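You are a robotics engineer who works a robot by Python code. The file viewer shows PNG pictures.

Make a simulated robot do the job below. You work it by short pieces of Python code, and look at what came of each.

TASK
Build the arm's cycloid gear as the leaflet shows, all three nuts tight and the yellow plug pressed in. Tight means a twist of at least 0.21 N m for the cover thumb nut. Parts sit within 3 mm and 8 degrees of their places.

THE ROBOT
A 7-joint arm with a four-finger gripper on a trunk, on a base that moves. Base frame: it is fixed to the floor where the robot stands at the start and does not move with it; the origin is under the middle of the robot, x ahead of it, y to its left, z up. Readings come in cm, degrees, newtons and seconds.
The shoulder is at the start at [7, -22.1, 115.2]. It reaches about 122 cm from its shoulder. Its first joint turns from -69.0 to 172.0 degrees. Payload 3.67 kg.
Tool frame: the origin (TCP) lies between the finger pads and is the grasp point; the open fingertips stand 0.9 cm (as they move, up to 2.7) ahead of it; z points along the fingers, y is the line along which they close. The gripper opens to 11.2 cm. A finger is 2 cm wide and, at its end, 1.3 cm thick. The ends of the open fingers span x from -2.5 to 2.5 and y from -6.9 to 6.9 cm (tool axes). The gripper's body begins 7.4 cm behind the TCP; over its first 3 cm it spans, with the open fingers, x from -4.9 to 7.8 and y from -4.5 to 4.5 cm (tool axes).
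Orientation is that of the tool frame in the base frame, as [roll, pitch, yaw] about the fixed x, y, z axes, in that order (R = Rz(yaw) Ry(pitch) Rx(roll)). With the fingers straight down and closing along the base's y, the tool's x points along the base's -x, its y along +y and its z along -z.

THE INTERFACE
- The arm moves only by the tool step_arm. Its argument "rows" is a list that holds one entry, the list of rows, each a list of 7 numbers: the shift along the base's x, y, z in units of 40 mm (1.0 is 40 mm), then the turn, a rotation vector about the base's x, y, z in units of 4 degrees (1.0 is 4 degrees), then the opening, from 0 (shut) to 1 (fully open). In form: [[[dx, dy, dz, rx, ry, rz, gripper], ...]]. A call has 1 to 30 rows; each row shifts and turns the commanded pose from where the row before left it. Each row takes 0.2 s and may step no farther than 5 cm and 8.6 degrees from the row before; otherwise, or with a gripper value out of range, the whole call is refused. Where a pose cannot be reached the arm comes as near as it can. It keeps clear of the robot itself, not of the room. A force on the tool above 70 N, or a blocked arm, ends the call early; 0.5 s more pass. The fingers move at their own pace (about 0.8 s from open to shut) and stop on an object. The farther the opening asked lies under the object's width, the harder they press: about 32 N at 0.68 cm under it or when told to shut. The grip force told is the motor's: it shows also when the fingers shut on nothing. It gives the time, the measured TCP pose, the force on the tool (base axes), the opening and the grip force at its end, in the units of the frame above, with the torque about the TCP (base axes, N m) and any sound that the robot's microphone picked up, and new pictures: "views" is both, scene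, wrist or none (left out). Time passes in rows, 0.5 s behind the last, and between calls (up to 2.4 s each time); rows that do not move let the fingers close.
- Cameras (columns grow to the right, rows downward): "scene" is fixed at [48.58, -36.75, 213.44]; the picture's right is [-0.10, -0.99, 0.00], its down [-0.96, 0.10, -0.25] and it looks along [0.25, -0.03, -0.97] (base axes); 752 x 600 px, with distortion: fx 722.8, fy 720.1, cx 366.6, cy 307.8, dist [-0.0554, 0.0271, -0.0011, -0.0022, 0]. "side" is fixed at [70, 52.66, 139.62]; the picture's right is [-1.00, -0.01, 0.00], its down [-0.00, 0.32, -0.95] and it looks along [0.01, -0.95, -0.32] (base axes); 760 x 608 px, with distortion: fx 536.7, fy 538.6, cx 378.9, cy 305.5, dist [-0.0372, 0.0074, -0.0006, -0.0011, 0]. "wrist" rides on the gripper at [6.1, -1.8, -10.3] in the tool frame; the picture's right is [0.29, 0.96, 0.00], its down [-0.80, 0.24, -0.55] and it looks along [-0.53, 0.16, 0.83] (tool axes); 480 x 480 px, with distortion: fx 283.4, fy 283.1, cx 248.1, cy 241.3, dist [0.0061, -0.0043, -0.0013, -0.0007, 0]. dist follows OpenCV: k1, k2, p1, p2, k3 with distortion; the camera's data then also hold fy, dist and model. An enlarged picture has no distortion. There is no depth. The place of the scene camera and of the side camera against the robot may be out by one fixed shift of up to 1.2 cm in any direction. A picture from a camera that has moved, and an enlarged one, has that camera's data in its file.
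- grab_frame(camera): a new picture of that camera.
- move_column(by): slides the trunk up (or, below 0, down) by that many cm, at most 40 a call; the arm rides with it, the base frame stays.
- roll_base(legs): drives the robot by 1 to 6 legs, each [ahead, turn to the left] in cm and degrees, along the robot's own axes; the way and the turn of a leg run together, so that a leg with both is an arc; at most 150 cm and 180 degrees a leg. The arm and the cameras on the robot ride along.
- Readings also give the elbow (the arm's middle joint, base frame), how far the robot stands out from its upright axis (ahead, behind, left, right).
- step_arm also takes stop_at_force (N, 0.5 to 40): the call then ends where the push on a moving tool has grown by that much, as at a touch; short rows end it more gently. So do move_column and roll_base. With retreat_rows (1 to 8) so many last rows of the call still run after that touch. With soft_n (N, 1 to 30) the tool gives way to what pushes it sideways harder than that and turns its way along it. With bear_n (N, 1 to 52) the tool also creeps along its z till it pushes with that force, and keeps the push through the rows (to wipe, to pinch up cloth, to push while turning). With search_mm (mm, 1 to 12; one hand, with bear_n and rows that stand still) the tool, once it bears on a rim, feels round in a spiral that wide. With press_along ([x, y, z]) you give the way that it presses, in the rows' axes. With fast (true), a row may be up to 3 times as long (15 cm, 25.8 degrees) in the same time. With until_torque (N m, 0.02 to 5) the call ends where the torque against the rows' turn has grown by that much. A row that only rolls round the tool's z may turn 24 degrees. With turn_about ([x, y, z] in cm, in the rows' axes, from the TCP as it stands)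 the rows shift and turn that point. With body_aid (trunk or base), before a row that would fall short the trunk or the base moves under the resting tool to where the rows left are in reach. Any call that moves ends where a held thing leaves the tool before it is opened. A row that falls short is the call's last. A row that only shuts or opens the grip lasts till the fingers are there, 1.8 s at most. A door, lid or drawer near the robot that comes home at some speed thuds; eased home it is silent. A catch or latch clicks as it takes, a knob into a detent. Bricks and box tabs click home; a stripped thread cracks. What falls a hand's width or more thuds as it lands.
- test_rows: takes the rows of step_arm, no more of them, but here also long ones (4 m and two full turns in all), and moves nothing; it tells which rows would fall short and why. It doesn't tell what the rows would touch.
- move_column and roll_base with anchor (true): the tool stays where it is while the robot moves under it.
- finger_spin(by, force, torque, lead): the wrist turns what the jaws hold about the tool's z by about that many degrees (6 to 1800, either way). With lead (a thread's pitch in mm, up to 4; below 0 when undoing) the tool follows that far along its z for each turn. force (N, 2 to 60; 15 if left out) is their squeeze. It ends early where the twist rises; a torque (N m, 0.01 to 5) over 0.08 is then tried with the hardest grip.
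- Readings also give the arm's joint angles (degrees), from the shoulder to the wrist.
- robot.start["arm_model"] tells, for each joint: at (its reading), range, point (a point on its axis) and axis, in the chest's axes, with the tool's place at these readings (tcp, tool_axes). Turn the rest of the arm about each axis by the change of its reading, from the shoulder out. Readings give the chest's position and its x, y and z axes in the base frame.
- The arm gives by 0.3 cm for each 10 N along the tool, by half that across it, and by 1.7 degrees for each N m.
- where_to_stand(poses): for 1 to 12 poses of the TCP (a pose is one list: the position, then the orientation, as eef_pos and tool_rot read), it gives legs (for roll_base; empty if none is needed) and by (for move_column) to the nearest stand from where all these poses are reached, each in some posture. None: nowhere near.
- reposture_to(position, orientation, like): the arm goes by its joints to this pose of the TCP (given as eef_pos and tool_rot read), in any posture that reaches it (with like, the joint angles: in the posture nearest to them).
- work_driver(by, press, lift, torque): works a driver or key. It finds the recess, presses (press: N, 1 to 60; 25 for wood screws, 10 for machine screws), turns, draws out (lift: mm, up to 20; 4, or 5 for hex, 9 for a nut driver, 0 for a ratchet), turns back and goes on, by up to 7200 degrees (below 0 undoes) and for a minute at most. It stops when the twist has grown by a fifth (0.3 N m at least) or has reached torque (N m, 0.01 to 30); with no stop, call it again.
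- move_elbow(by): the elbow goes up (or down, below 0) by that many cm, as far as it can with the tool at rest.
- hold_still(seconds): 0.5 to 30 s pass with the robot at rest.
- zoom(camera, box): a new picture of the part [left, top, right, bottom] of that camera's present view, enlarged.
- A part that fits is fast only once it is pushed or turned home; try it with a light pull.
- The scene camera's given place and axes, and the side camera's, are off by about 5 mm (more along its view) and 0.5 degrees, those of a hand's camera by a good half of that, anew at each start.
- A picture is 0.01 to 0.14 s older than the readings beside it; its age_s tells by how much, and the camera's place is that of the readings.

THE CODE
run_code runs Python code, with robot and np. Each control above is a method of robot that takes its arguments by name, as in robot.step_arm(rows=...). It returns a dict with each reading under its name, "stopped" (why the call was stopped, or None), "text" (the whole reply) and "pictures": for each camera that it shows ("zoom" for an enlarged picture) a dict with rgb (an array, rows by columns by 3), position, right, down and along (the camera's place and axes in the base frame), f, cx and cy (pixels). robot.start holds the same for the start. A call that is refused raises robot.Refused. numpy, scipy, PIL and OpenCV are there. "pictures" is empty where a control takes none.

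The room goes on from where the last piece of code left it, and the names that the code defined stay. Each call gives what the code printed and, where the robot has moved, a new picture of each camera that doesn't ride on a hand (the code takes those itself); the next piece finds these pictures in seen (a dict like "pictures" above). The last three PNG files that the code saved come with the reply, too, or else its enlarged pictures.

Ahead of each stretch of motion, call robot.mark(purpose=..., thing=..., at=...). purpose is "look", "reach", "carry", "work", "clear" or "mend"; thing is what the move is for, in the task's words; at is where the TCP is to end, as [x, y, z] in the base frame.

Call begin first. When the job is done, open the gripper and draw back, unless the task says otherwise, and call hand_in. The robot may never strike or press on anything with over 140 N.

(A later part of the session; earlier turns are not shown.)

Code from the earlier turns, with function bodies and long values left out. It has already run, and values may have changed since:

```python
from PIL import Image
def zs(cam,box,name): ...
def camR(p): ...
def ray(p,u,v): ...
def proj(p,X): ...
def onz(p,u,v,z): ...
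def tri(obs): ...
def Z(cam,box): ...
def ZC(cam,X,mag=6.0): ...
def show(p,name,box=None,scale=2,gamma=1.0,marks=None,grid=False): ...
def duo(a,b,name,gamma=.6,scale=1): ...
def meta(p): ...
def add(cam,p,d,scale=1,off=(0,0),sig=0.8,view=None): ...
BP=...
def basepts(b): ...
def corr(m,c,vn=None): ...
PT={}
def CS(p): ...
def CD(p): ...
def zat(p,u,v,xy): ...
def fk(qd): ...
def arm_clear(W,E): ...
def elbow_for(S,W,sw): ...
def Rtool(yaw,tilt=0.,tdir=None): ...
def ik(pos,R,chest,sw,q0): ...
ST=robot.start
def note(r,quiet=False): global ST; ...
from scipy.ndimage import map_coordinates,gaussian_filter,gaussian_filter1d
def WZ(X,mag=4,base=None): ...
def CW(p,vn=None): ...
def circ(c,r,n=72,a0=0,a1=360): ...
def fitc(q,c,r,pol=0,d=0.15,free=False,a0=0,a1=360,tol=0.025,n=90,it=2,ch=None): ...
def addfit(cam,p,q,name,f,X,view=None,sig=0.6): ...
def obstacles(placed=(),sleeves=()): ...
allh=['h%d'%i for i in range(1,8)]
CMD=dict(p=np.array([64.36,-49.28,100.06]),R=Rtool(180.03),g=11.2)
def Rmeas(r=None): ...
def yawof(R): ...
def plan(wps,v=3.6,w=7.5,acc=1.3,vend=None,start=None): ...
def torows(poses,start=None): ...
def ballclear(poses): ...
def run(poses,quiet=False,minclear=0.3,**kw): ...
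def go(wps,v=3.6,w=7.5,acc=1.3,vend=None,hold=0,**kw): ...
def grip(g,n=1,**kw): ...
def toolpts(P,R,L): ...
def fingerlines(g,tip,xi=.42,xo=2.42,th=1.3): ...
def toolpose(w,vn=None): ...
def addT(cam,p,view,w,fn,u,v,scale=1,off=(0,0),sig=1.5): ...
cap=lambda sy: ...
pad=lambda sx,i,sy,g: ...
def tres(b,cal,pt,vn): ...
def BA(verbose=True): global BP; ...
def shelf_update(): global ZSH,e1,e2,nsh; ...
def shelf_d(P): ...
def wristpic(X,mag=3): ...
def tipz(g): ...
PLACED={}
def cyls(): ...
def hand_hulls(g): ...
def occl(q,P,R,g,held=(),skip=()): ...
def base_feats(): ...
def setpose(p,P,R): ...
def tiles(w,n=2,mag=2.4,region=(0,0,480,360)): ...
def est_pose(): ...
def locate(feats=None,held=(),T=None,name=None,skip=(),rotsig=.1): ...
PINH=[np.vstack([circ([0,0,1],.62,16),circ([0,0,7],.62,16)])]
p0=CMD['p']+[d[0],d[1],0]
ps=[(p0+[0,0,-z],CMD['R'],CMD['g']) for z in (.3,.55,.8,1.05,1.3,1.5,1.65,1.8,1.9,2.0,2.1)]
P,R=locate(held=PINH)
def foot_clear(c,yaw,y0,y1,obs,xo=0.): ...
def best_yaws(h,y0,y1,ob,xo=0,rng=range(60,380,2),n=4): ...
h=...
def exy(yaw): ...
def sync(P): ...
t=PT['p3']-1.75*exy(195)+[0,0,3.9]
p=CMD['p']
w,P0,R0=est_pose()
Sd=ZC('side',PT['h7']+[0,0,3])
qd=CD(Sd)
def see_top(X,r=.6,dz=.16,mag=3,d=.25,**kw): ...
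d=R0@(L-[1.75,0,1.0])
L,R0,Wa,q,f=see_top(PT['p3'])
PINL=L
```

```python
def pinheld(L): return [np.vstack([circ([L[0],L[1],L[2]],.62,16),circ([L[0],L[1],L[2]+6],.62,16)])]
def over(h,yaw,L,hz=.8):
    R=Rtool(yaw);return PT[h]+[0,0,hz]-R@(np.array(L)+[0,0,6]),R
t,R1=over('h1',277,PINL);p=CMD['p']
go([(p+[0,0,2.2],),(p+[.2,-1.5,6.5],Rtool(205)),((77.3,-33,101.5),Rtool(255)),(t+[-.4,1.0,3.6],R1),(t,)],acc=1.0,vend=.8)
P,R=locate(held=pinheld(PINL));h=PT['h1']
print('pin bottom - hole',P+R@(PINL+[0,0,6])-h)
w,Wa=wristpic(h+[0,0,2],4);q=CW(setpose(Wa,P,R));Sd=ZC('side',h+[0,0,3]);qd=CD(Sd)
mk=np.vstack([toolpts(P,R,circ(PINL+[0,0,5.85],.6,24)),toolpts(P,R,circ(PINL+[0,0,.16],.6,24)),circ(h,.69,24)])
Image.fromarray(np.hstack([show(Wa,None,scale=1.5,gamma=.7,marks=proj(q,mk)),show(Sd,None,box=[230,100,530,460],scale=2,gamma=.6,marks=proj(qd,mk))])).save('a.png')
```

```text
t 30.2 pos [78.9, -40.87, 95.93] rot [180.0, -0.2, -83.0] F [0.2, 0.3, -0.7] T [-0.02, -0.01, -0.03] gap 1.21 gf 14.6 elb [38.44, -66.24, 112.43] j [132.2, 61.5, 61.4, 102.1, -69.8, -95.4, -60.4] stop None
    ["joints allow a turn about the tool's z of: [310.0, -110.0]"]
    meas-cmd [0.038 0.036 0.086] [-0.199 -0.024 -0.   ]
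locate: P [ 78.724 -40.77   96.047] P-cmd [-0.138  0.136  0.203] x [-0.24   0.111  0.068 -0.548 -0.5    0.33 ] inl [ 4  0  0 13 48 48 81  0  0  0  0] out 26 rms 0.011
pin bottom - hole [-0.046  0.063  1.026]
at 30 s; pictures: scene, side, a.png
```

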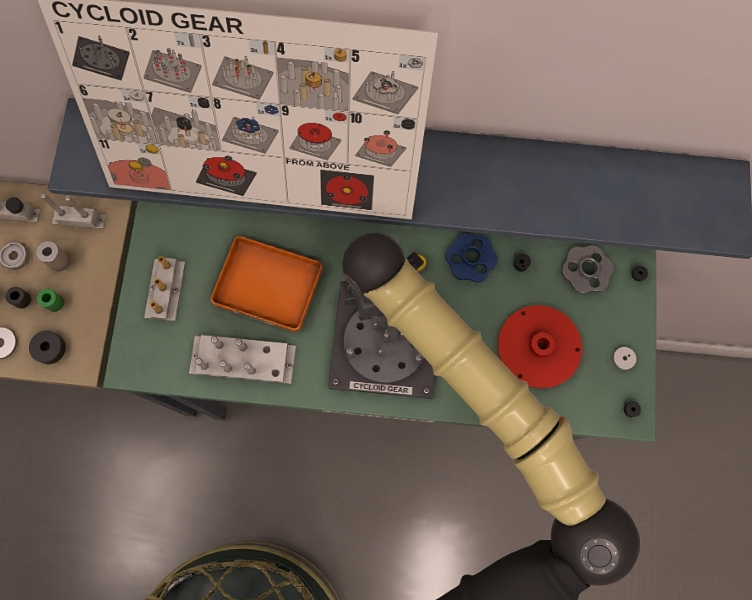

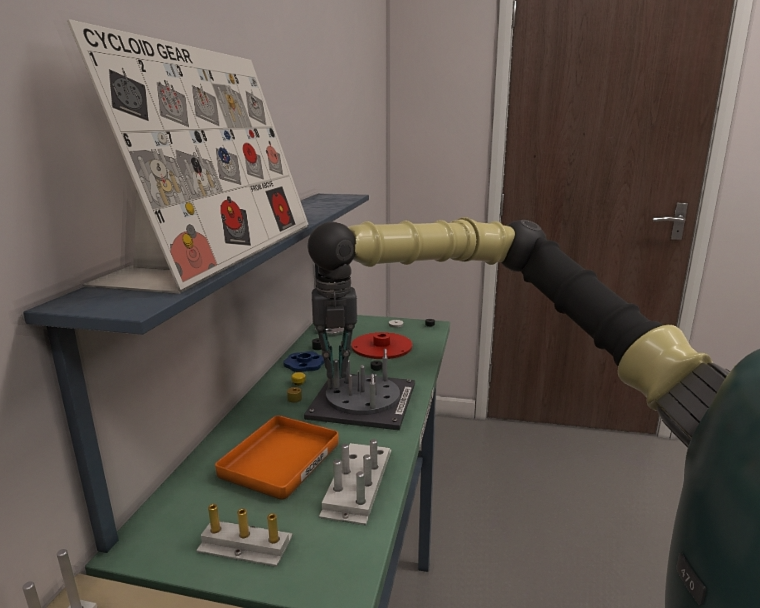

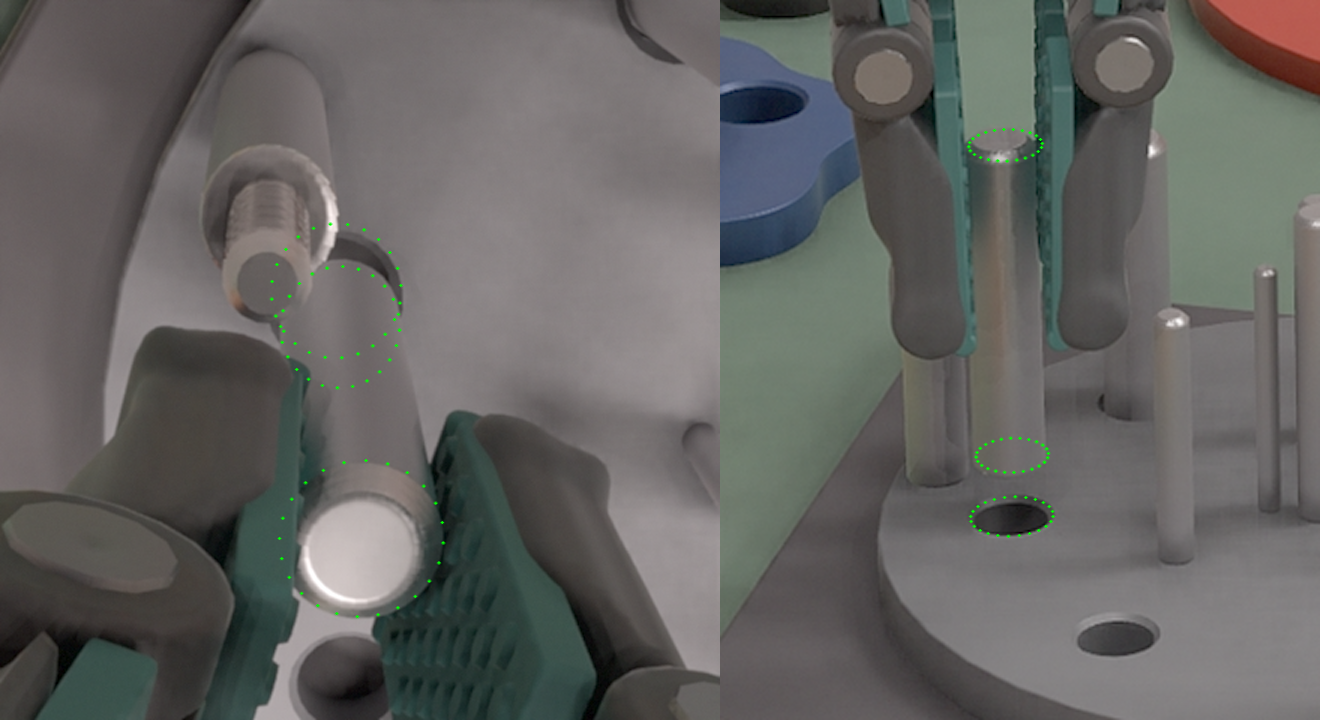

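```python
def lower(dxy,dz,F=4,step=.3,quiet=False):
    p0=CMD['p']+[dxy[0],dxy[1],0];n=max(2,int(np.ceil((dz-.3)/step)))
    zs=list(np.linspace(0,dz-.3,n+1)[1:])+[dz-.15,dz]
    return run([(p0+[0,0,-z],CMD['R'],CMD['g']) for z in zs],stop_at_force=F,quiet=quiet)
r=lower([-.02,.03],2.05)
Sd=ZC('side',h+[0,0,3]);qd=CD(Sd)
show(Sd,'a.png',box=[230,100,530,460],scale=2,gamma=.6,marks=proj(qd,np.vstack([circ(h+[0,0,5],.45,16),circ(h,.69,24)])))
```

```text
t 32.6 pos [78.86, -40.78, 94.21] rot [180.0, -0.3, -83.0] F [-1.0, -0.9, -1.5] T [-0.02, 0.06, -0.03] gap 1.21 gf 15.2 elb [38.36, -66.48, 111.93] j [131.5, 61.8, 60.4, 103.1, -70.6, -93.8, -60.1] stop stopped in row 8: the force on the tool changed by as much as was asked; the commanded pose now lies on the row's line, as far along as the tool got
    ["joints allow a turn about the tool's z of: [310.0, -110.0]", "stopped in row 8: the force on the tool changed by as much as was asked; the commanded pose now lies on the row's line, as far along as the tool got"]
at 33 s; pictures: scene, side, a.png
```

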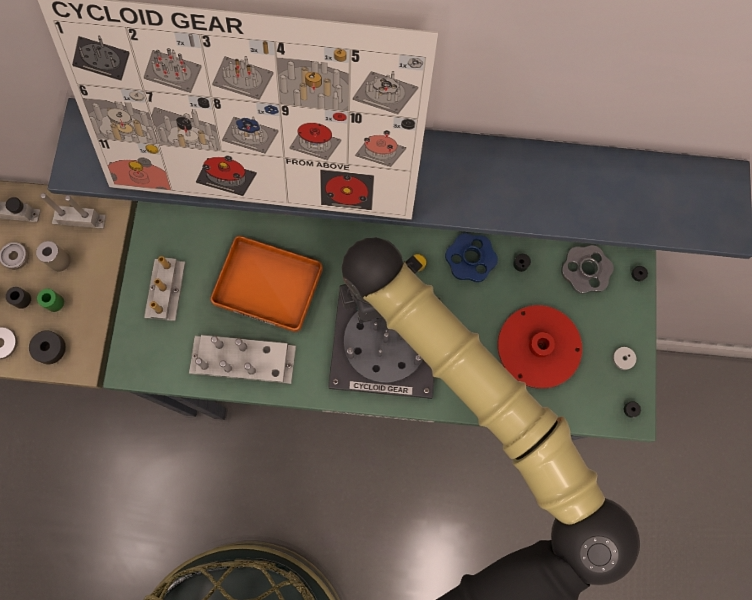

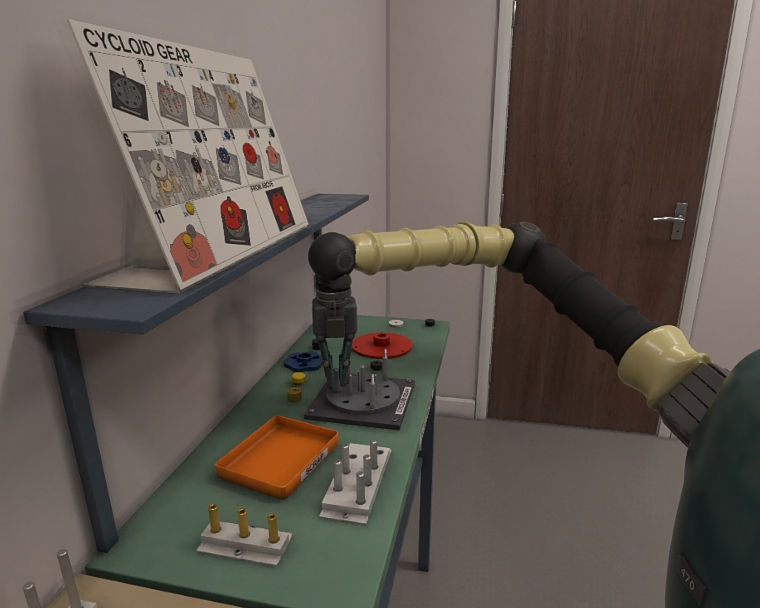

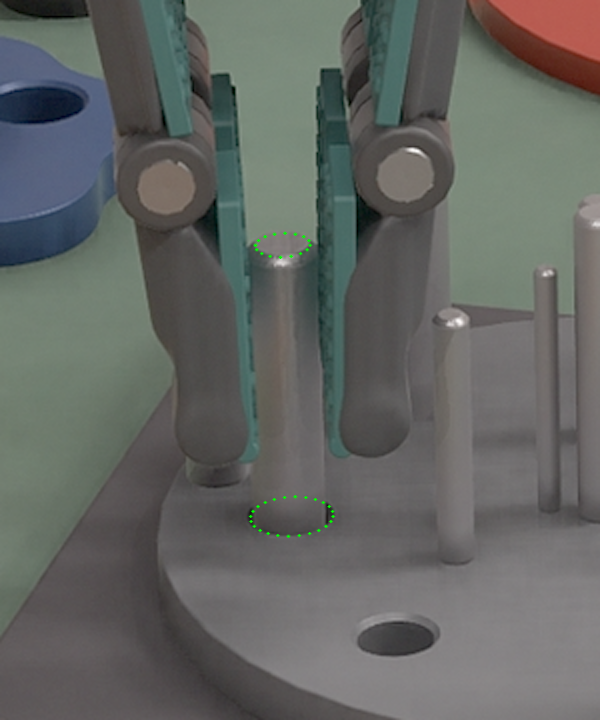

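```python
def placed(h): PLACED[h]=(PT[h][:2],.6,BP['z0'],BP['z0']+5)
placed('h1')
def fetch_pin(k,yaw,xo,grel,via,what,rise=2.2,what0=None):
    robot.mark(purpose='clear',thing=what0,at=list(map(float,CMD['p']+[0,0,5])))
    grip(grel,1,quiet=True)
    t=PT[k]-xo*exy(yaw)+[0,0,3.9];p=CMD['p']
    robot.mark(purpose='reach',thing=what,at=list(map(float,t-[0,0,2.9])))
    y0=yawof(CMD['R']);dy=(yaw-y0)
    mid=(p+t)/2;mid[2]=99.3
    go([(p+[0,0,rise],None,grel),(p+np.array(via),Rtool(y0+dy*.05),grel),(mid,Rtool(y0+dy*.6),2.3),(t+[0,-.6,1.1],Rtool(yaw)),(t,)],quiet=True)
    L,R0,*_=see_top(PT[k])
    go([(CMD['p']+R0@(L-[xo,0,1.0]),)],v=1.5,acc=.8,quiet=True)
fetch_pin('p2',138,1.82,1.55,[-.7,1.2,4.8],'the third ring pin',what0='the second ring pin')
grip(0.75,2)
L,R0,Wa,q,f=see_top(PT['p2']);PINL=L
t,R1=over('h3',137,PINL);p=CMD['p']
robot.mark(purpose='carry',thing='the third ring pin',at=list(map(float,t-[0,0,1.8])))
go([(p+[0,0,2.2],),(p+[0,-1.5,6.3],),((75.6,-31,101.8),),(t+[1.2,1.0,5.0],R1),(t+[.1,-.05,1.6],),(t,)],acc=1.0,vend=.8)
def check_over(h,L,name='a.png'):
    P,R=locate(held=pinheld(L),rotsig=.04);h=PT[h];e=P+R@(np.array(L)+[0,0,6])-h
    print('pin bottom - hole',e)
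    w,Wa=wristpic(h+[0,0,2],4);q=CW(setpose(Wa,P,R));Sd=ZC('side',h+[0,0,3]);qd=CD(Sd)
    mk=np.vstack([toolpts(P,R,circ(np.array(L)+[0,0,5.85],.6,24)),toolpts(P,R,circ(np.array(L)+[0,0,.16],.6,24)),circ(h,.69,24)])
    if name: Image.fromarray(np.hstack([show(Wa,None,scale=1.5,gamma=.7,marks=proj(q,mk)),show(Sd,None,box=[230,100,530,460],scale=2,gamma=.6,marks=proj(qd,mk))])).save(name)
    return e,P,R
e,P,R=check_over('h3',PINL)
```

```text
top seen [-0.018  0.05   0.   ] frac 0.46 in tool [1.799 0.163 3.746]
t 40.0 pos [76.86, -18.82, 93.44] rot [180.0, -0.1, 138.1] F [-0.6, 0.1, 0.4] T [0.0, 0.07, 0.01] gap 1.22 gf 15.1 elb [45.32, -53.12, 125.99] j [140.8, 39.7, 47.7, 109.9, -56.0, -75.1, 93.0] stop None
    ['mean force: [0.06, 0.04, 0.4]', "joints allow a turn about the tool's z of: [140.0, -270.0]"]
    meas-cmd [-0.203 -0.11  -0.043] [0.067 0.074 0.1  ]
top seen [0.032 0.096 0.   ] frac 0.49 in tool [1.848 0.123 1.107]
t 42.8 pos [73.98, -39.16, 95.81] rot [-180.0, 0.3, 136.9] F [-0.5, -0.1, -0.5] T [0.01, -0.04, 0.02] gap 1.22 gf 15.0 elb [33.64, -65.41, 119.04] j [150.1, 58.7, 40.6, 109.5, -63.0, -87.1, 80.2] stop None
    ["joints allow a turn about the tool's z of: [170.0, -250.0]"]
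    meas-cmd [ 0.088 -0.05  -0.194] [-0.205 -0.219 -0.1  ]
locate: P [ 74.044 -39.267  95.815] P-cmd [ 0.151 -0.158 -0.189] x [ 0.045 -0.065 -0.033  0.081 -0.079  0.01 ] inl [ 0 14 48 47 19 97  0  7 20  0] out 4 rms 0.008
pin bottom - hole [ 0.185 -0.191  0.599]
at 43 s; pictures: scene, side, a.png
```

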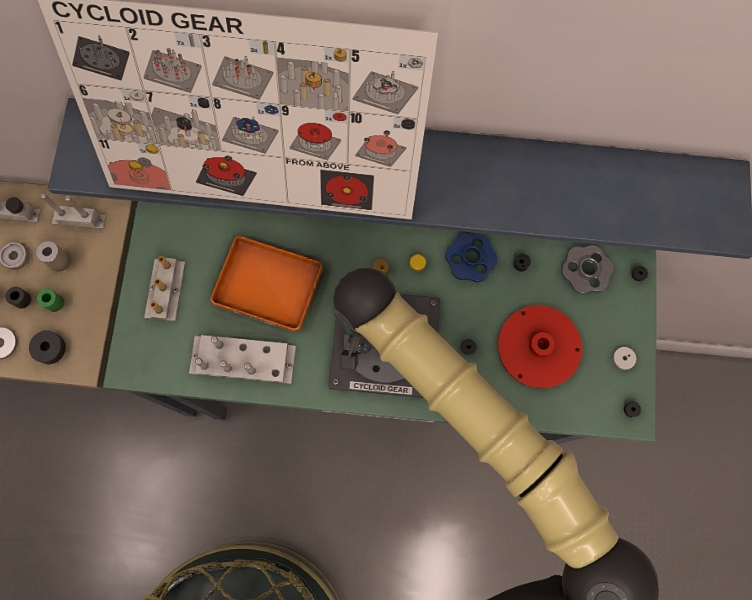

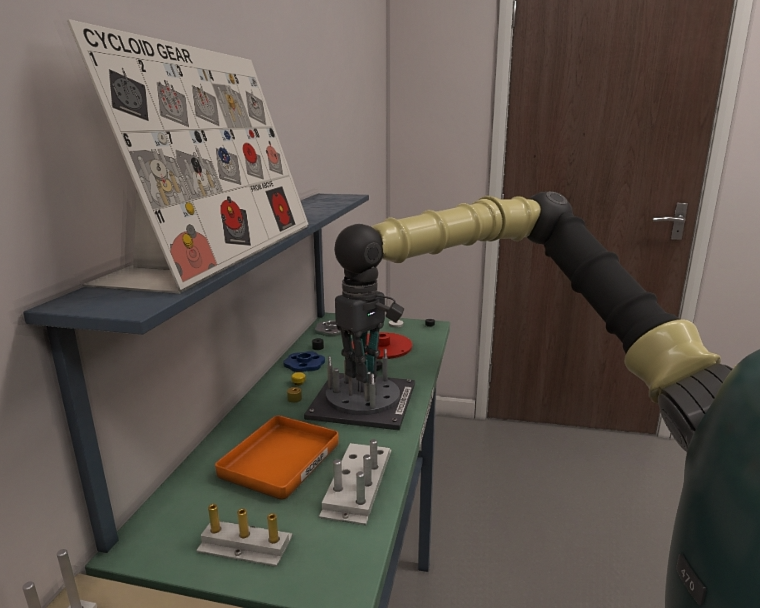

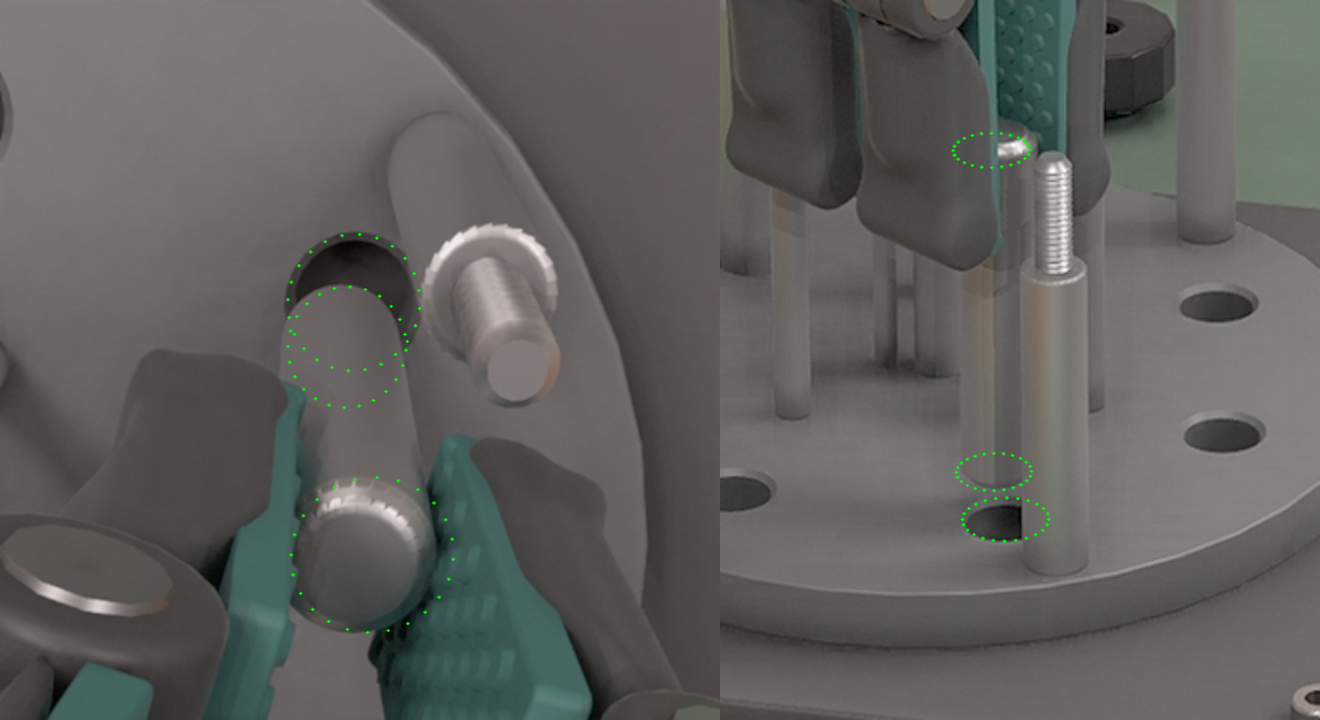

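```python
def lower(dxy,dz,F=4,step=.3,quiet=False,first=.1):
    p0=CMD['p']+[dxy[0],dxy[1],0];n=max(2,int(np.ceil((dz-.3-first)/step)))
    zs=list(np.linspace(first,dz-.3,n+1))+[dz-.15,dz]
    return run([(p0+[0,0,-z],CMD['R'],CMD['g']) for z in zs],stop_at_force=F,quiet=quiet)
def seated(h,name='a.png'):
    h=PT[h];Sd=ZC('side',h+[0,0,3]);qd=CD(Sd)
    show(Sd,name,box=[230,100,530,460],scale=1.5,gamma=.6,marks=proj(qd,np.vstack([circ(h+[0,0,5],.45,16),circ(h,.69,24)])))
r=lower([-.125,.23],1.8)
P,R=locate(held=pinheld(PINL),rotsig=.04);print(P+R@(PINL+[0,0,6])-PT['h3'])
seated('h3')
```

```text
t 45.2 pos [73.86, -38.94, 94.25] rot [180.0, -0.2, 136.8] F [0.3, 0.8, 1.2] T [0.09, -0.02, -0.04] gap 1.22 gf 15.1 elb [34.08, -65.74, 118.31] j [148.8, 59.5, 40.8, 110.5, -63.8, -86.1, 81.0] stop stopped in row 8: the force on the tool changed by as much as was asked; the commanded pose now lies on the row's line, as far along as the tool got
    ["joints allow a turn about the tool's z of: [170.0, -250.0]", "stopped in row 8: the force on the tool changed by as much as was asked; the commanded pose now lies on the row's line, as far along as the tool got"]
locate: P [ 73.851 -39.041  94.146] P-cmd [-0.009 -0.101 -0.104] x [-0.031 -0.15  -0.064  0.044 -0.035  0.07 ] inl [ 0  0 48 48  0 92  0 11 20  0] out 5 rms 0.008
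[-0.043  0.087 -1.054]
at 45 s; pictures: scene, side, a.png
```

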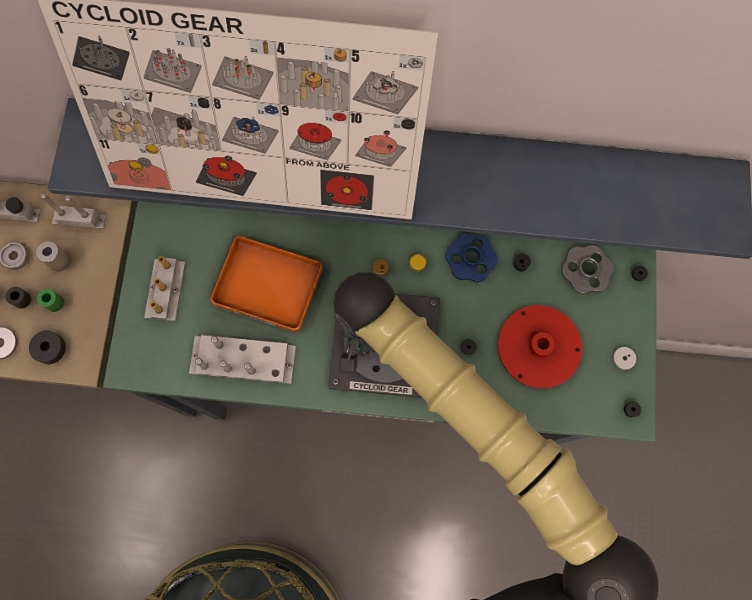

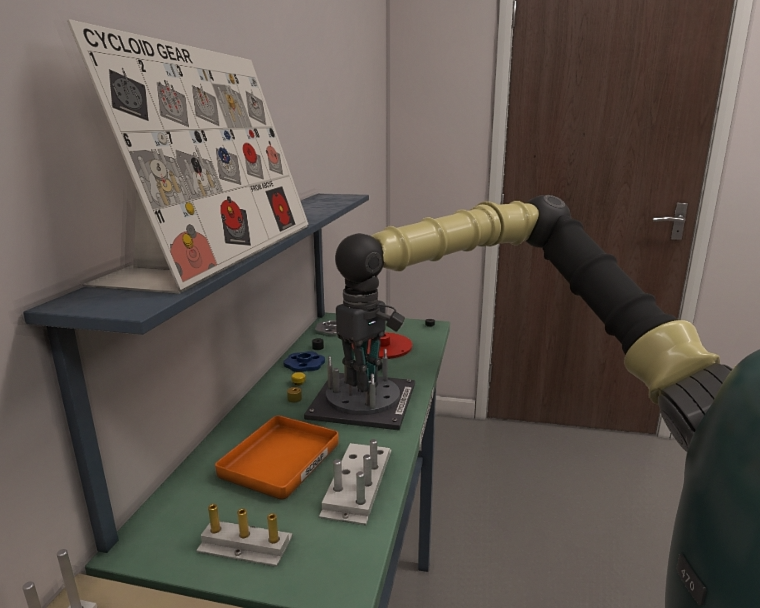

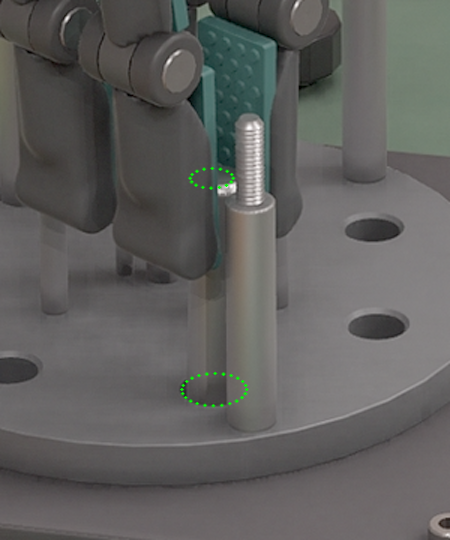

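```python
def grad_img(q):
    im=gaussian_filter(np.sqrt(q['rgb'].astype(np.float32)+4),(.8,.8,0));return np.gradient(im,axis=1),np.gradient(im,axis=0)
def score_pts(q,G,X,N,clip=.12):
    a=proj(q,X);t=proj(q,X+.01*np.cross([0,0,1],N))-a;t/=np.linalg.norm(t,axis=1)[:,None];n=np.stack([t[:,1],-t[:,0]],1)
    s=0
    for c in range(3):
        gx=map_coordinates(G[0][...,c],[a[:,1],a[:,0]],order=1);gy=map_coordinates(G[1][...,c],[a[:,1],a[:,0]],order=1)
        s=s+(np.abs(gx*n[:,0]+gy*n[:,1])-.5*np.abs(gx*t[:,0]+gy*t[:,1]))/3
    return clip*np.tanh(s/clip)
def match_circles(q,X,rings,d=.3,n=60):
    G=grad_img(q);N=np.vstack([circ([0,0,0],1,n) for _ in rings]);Y=np.vstack([circ(np.array(X)+[0,0,-dz],r,n) for r,dz in rings])
    c=np.zeros(3)
    for dd,st in ((d,.02),(.03,.005)):
        gx=np.arange(-dd,dd+1e-6,st);O=np.array([[a,b,0] for a in gx for b in gx])+c
        s=score_pts(q,G,(Y[None]+O[:,None]).reshape(-1,3),np.tile(N,(len(O),1))).reshape(len(O),-1).mean(1);c=O[s.argmax()]
    return np.array(X)+c,s.max(),Y+c
def see_top(X,rings=((.6,.16),(.44,0)),mag=3,d=.3):
    w,P0,R0=est_pose();Wa=WZ(X,mag,w);q=CW(setpose(Wa,P0,R0))
    c,s,Y=match_circles(q,X,rings,d);L=R0.T@(c-P0)
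    print('top seen',c-X,'score %.3f'%s,'in tool',L);return L,R0,Wa,q,dict(E=Y,c=c)
placed('h3');sync(P)
fetch_pin('p6',170,0,1.55,[.3,.3,5.2],'the fourth ring pin',rise=3.8,what0='the third ring pin')
L0=np.array([0,0,1.0])
def carry_pin(h,yaw,what,via):
    grip(0.35,2)
    t,R1=over(h,yaw,L0);p=CMD['p'];y0=yawof(CMD['R'])
    robot.mark(purpose='carry',thing=what,at=list(map(float,t-[0,0,1.8])))
    go([(p+[0,0,2.2],),(p+[0,-1.2,6.8],),(via,Rtool((y0+yaw)/2)),(t+[0,.5,5.9],R1),(t+[0,0,2.5],),(t,)],acc=1.0,vend=.8)
    return check_over(h,L0)
e,P,R=carry_pin('h6',170,'the fourth ring pin',(73.5,-35,103.6))
```

```text
top seen [0.08  0.075 0.   ] score 0.097 in tool [-0.107 -0.044  4.015]
t 50.4 pos [71.24, -18.81, 93.34] rot [179.8, 0.1, 169.8] F [0.5, 0.2, -0.2] T [0.01, -0.04, -0.01] gap 0.56 gf 10.2 elb [42.93, -56.76, 124.42] j [141.6, 44.7, 51.3, 117.7, -58.3, -76.9, 67.1] stop None
    ['mean force: [-0.02, 0.0, 0.18]', "joints allow a turn about the tool's z of: [170.0, -250.0]"]
    meas-cmd [-0.109  0.118  0.128] [ 0.179 -0.134 -0.2  ]
t 53.9 pos [72.68, -47.79, 95.8] rot [-180.0, 0.1, 169.9] F [-0.4, 0.7, -0.4] T [0.01, 0.0, -0.01] gap 0.56 gf 10.5 elb [30.08, -69.41, 112.13] j [149.3, 68.4, 44.5, 107.0, -68.9, -95.5, 41.5] stop None
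    ["joints allow a turn about the tool's z of: [210.0, -210.0]"]
    meas-cmd [-0.126  0.109 -0.096] [-0.017 -0.098 -0.1  ]
locate: P [ 72.57  -47.848  95.847] P-cmd [-0.235  0.051 -0.05 ] x [-0.085 -0.048  0.015  0.008  0.008  0.01 ] inl [ 0 45 48  0 96  0  0 10  0] out 6 rms 0.008
pin bottom - hole [-0.21   0.054  0.75 ]
at 54 s; pictures: scene, side, a.png
```

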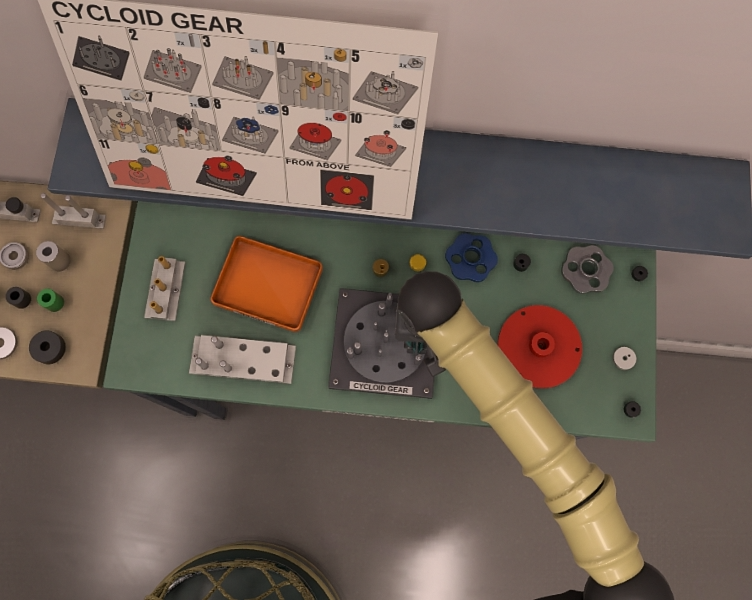

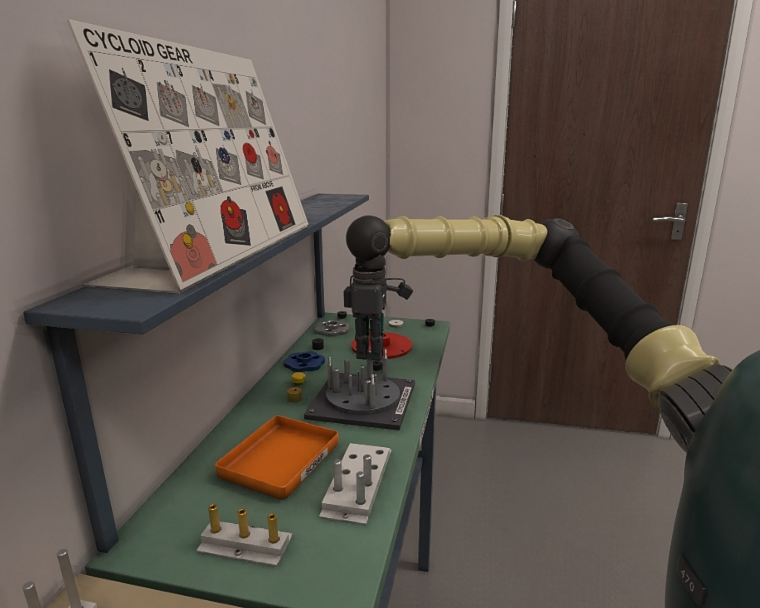

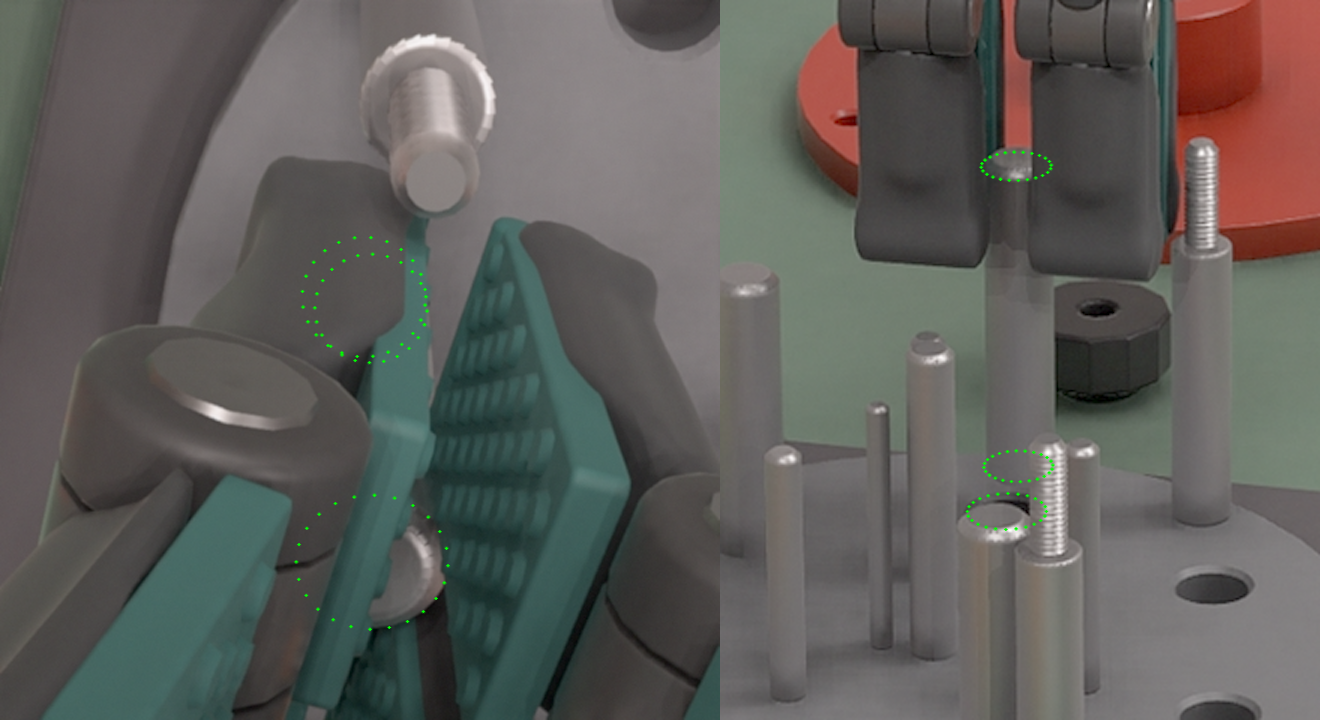

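```python
def put_pin(h,e):
    r=lower(-e[:2],e[2]+1.15,quiet=True)
    P,R=locate(held=pinheld(L0),rotsig=.04);e=P+R@(L0+[0,0,6])-PT[h];print('after:',e)
    ok=e[2]<-.8
    if ok: placed(h);sync(P)
    return ok
assert put_pin('h6',e)
fetch_pin('p5',184,0,1.0,[0,.5,6.0],'the fifth ring pin',rise=4.0,what0='the fourth ring pin')
e,P,R=carry_pin('h5',184,'the fifth ring pin',(69.5,-33,103.0))
```

```text
t 55.8 pos [72.95, -47.88, 94.96] rot [-180.0, 0.0, 169.9] F [-1.0, 1.0, -0.5] T [0.02, 0.04, -0.04] gap 0.51 gf 10.2 elb [30.56, -69.59, 112.2] j [148.8, 68.3, 43.9, 107.0, -69.2, -94.5, 41.3] stop stopped in row 7: the force on the tool changed by as much as was asked; the commanded pose now lies on the row's line, as far along as the tool got
    ["joints allow a turn about the tool's z of: [210.0, -210.0]", "stopped in row 7: the force on the tool changed by as much as was asked; the commanded pose now lies on the row's line, as far along as the tool got"]
locate: P [ 72.92  -47.911  94.862] P-cmd [-0.03  -0.031 -0.098] x [ 0.042 -0.028 -0.101  0.043 -0.041 -0.028] inl [11 45 48  0 98  0  0  0  0] out 3 rms 0.008
after: [ 0.115 -0.013 -0.234]
Traceback (most recent call last):
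  File "code35", line 8, in <module>
    assert put_pin('h6',e)
           ~~~~~~~^^^^^^^^
AssertionError
at 56 s; pictures: scene, side, 190_zoom.png, 191_zoom.png, 192_zoom.png
```

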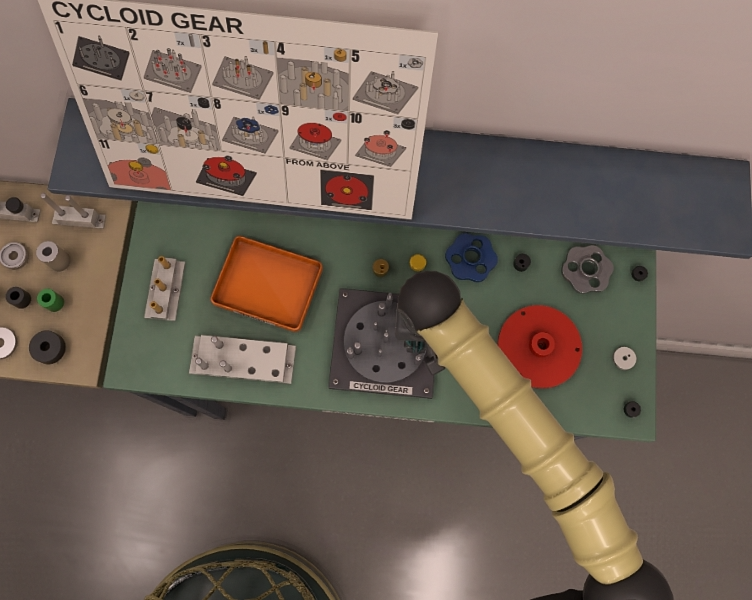

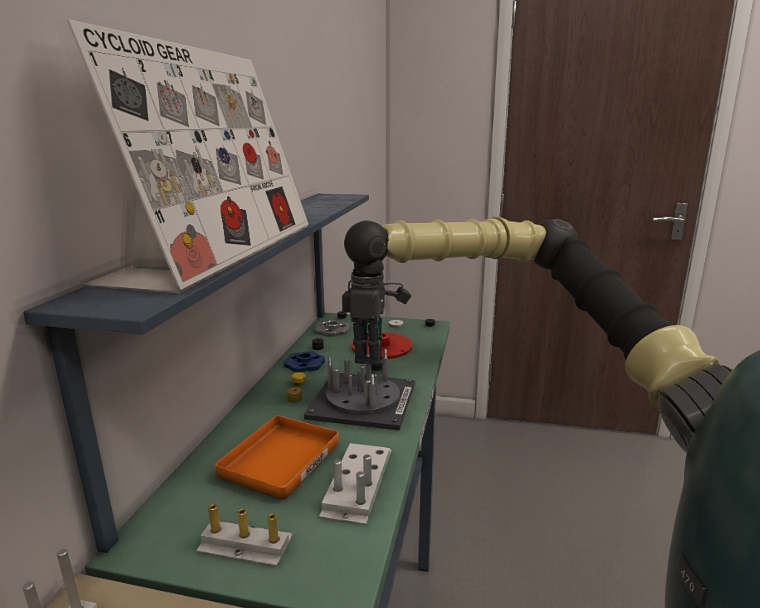

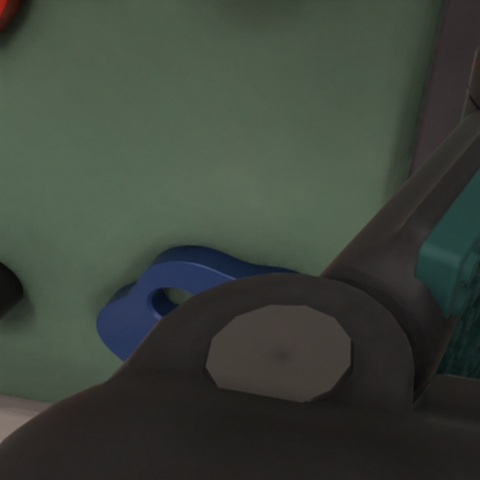

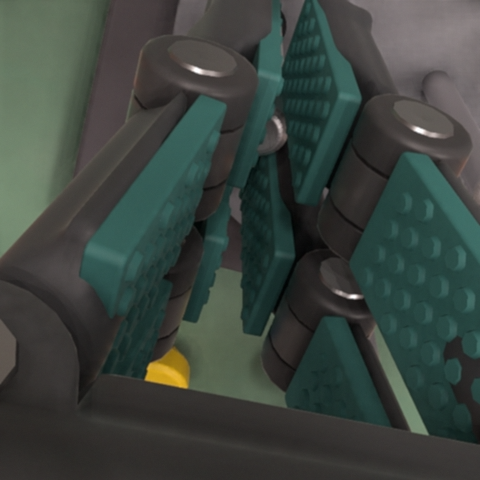

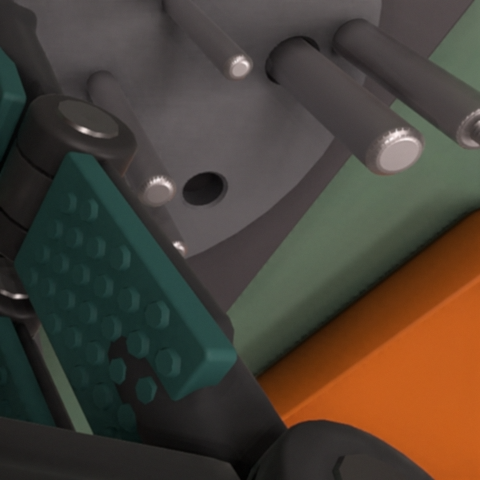

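```python
e,P,R=check_over('h6',L0)
```

```text
locate: P [ 72.92  -47.911  94.862] P-cmd [-0.03  -0.031 -0.098] x [ 0.041 -0.028 -0.101  0.045 -0.044 -0.027] inl [11 45 48  0 98  0  0  0  0] out 3 rms 0.008
pin bottom - hole [ 0.116 -0.013 -0.234]
at 56 s; pictures: a.png
```

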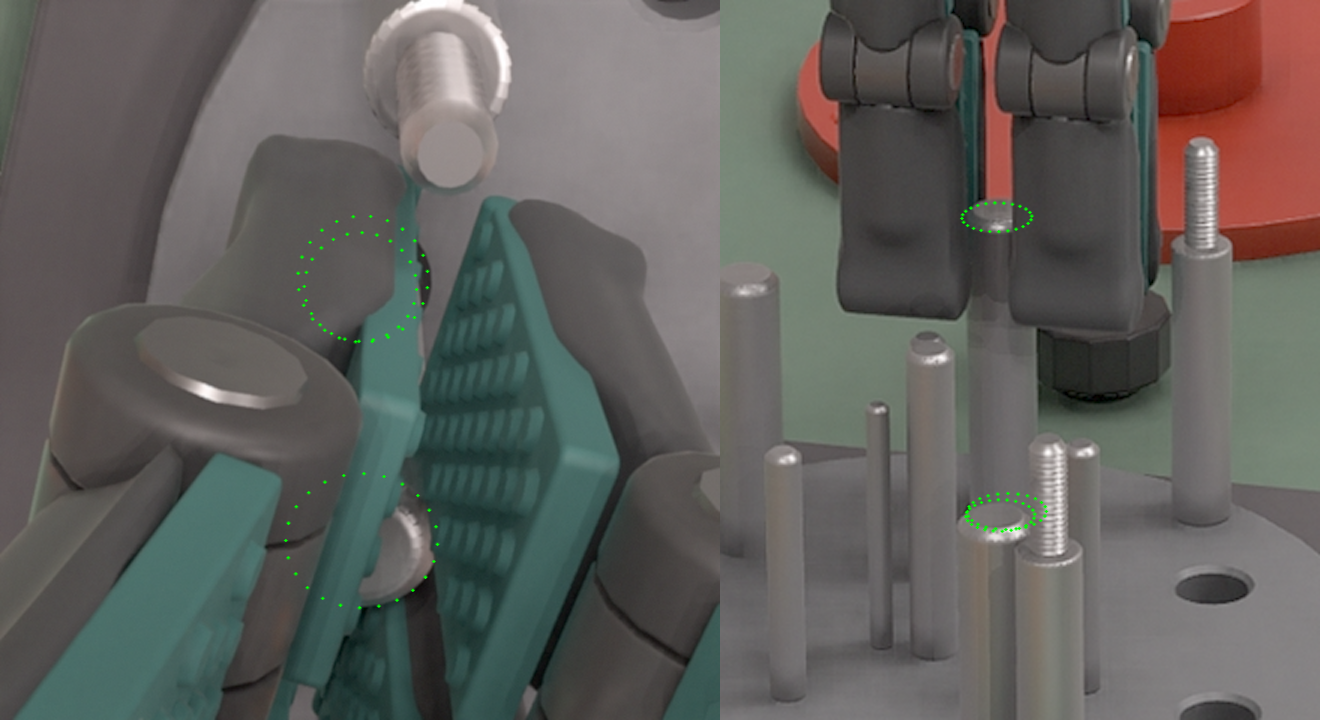

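```python
robot.mark(purpose='work',thing='the fourth ring pin',at=list(map(float,PT['h6']+[0,0,6])))
r=lower([-.09,.01],.95,F=6,step=.2,first=.03)
P,R=locate(held=pinheld(L0),rotsig=.04);e=P+R@(L0+[0,0,6])-PT['h6'];print('after:',e);seated('h6')
```

```text
t 57.3 pos [72.8, -47.83, 94.22] rot [-179.9, 0.1, 169.8] F [0.5, 1.4, 2.6] T [0.05, -0.06, -0.03] gap 0.51 gf 10.5 elb [30.23, -69.43, 111.71] j [148.7, 68.6, 43.5, 107.6, -69.7, -93.8, 41.5] stop None
    ["joints allow a turn about the tool's z of: [220.0, -210.0]"]
    meas-cmd [-0.06  0.04  0.21] [-0.116 -0.081 -0.2  ]
locate: P [ 72.835 -47.849  94.132] P-cmd [-0.025  0.021  0.122] x [ 0.014 -0.018 -0.101  0.034 -0.022  0.035] inl [ 0 46 48  0 95  0  0  0  0] out 3 rms 0.008
after: [ 0.05   0.045 -0.964]
at 57 s; pictures: scene, side, a.png
```

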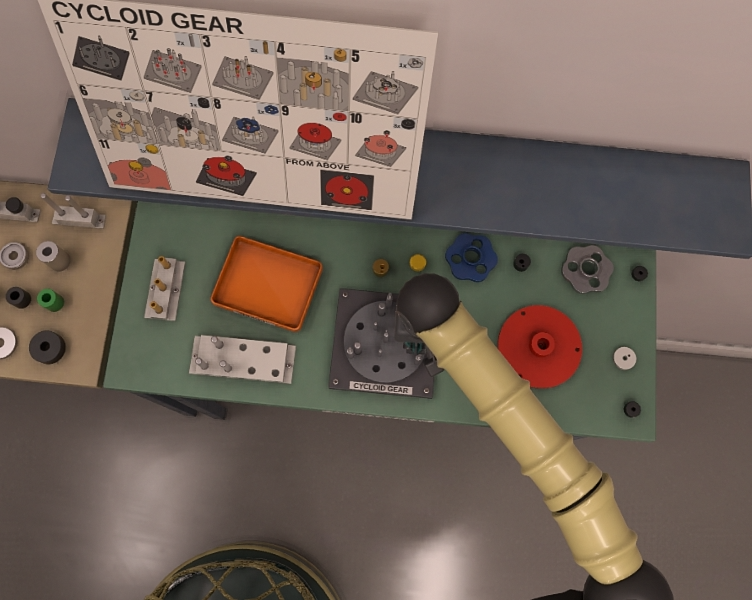

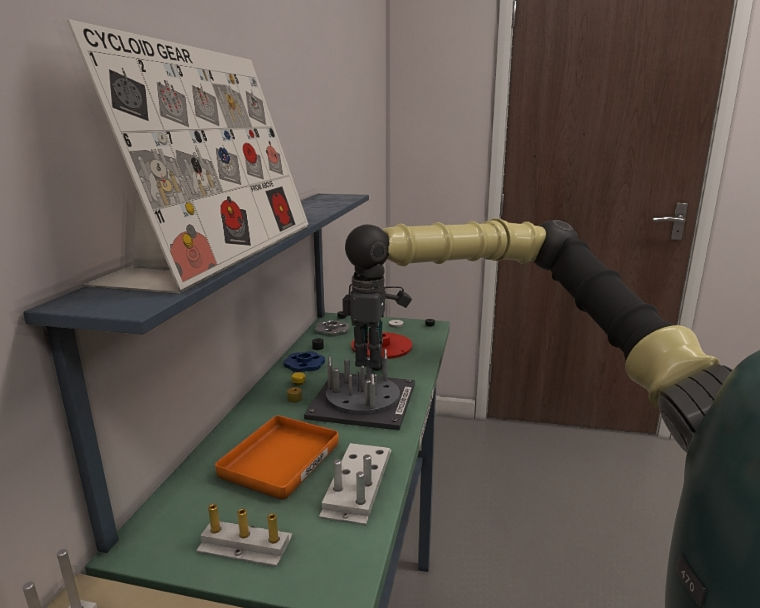

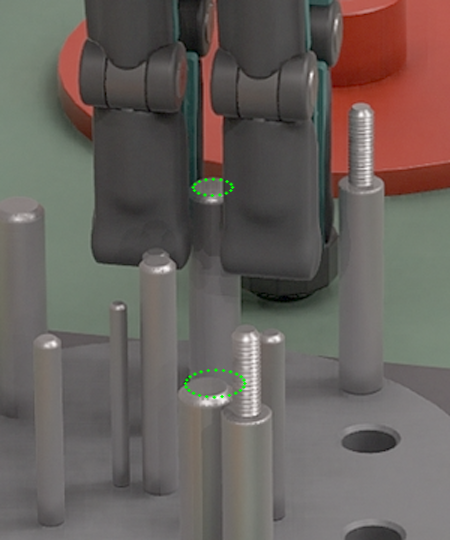

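```python
placed('h6');sync(P-[0,0,.08])
def carry_pin(h,yaw,what,via,name='a.png'):
    grip(0.35,2,quiet=True);print('gap',ST['finger_gap'],'gf',ST['grip_force']);assert ST['grip_force']>5
    t,R1=over(h,yaw,L0);p=CMD['p'];y0=yawof(CMD['R'])
    robot.mark(purpose='carry',thing=what,at=list(map(float,t-[0,0,1.8])))
    go([(p+[0,0,2.2],),(p+[0,-1.2,6.8],),(via,Rtool((y0+yaw)/2)),(t+[0,.5,5.9],R1),(t+[0,0,2.8],),(t,)],acc=1.0,vend=.6,hold=2)
    return check_over(h,L0,name)
def put_pin(h,e):
    r=lower(-e[:2],e[2]+1.1,F=6,quiet=True)
    P,R=locate(held=pinheld(L0),rotsig=.04);e=P+R@(L0+[0,0,6])-PT[h];print('after:',e,ST['force'])
    ok=e[2]<-.8
    if ok: placed(h);sync(P)
    return ok
fetch_pin('p5',184,0,1.0,[0,.5,6.0],'the fifth ring pin',rise=4.0,what0='the fourth ring pin')
e,P,R=carry_pin('h5',184,'the fifth ring pin',(68.5,-33,103.0))
```

```text
top seen [-0.01   0.095  0.   ] score 0.101 in tool [-0.132 -0.069  3.803]
gap 0.45 gf 29.7
t 67.0 pos [69.26, -45.08, 95.79] rot [-179.9, -0.1, -176.1] F [-0.7, 0.3, -0.2] T [0.0, 0.01, 0.0] gap 0.45 gf 29.0 elb [29.06, -70.45, 111.01] j [150.3, 70.4, 46.2, 112.7, -68.6, -96.7, 32.2] stop None
    ['mean force: [-0.48, -0.08, -0.65]', "joints allow a turn about the tool's z of: [140.0, -200.0]"]
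    meas-cmd [ 0.032  0.069 -0.106] [-0.107  0.093 -0.1  ]
locate: P [ 69.303 -45.165  95.602] P-cmd [ 0.076 -0.017 -0.295] x [ 0.007 -0.084 -0.103  0.001 -0.    -0.077] inl [ 0 25  0 77  0 20 18  0] out 3 rms 0.009
pin bottom - hole [ 0.072 -0.008  0.505]
at 67 s; pictures: scene, side, a.png
```

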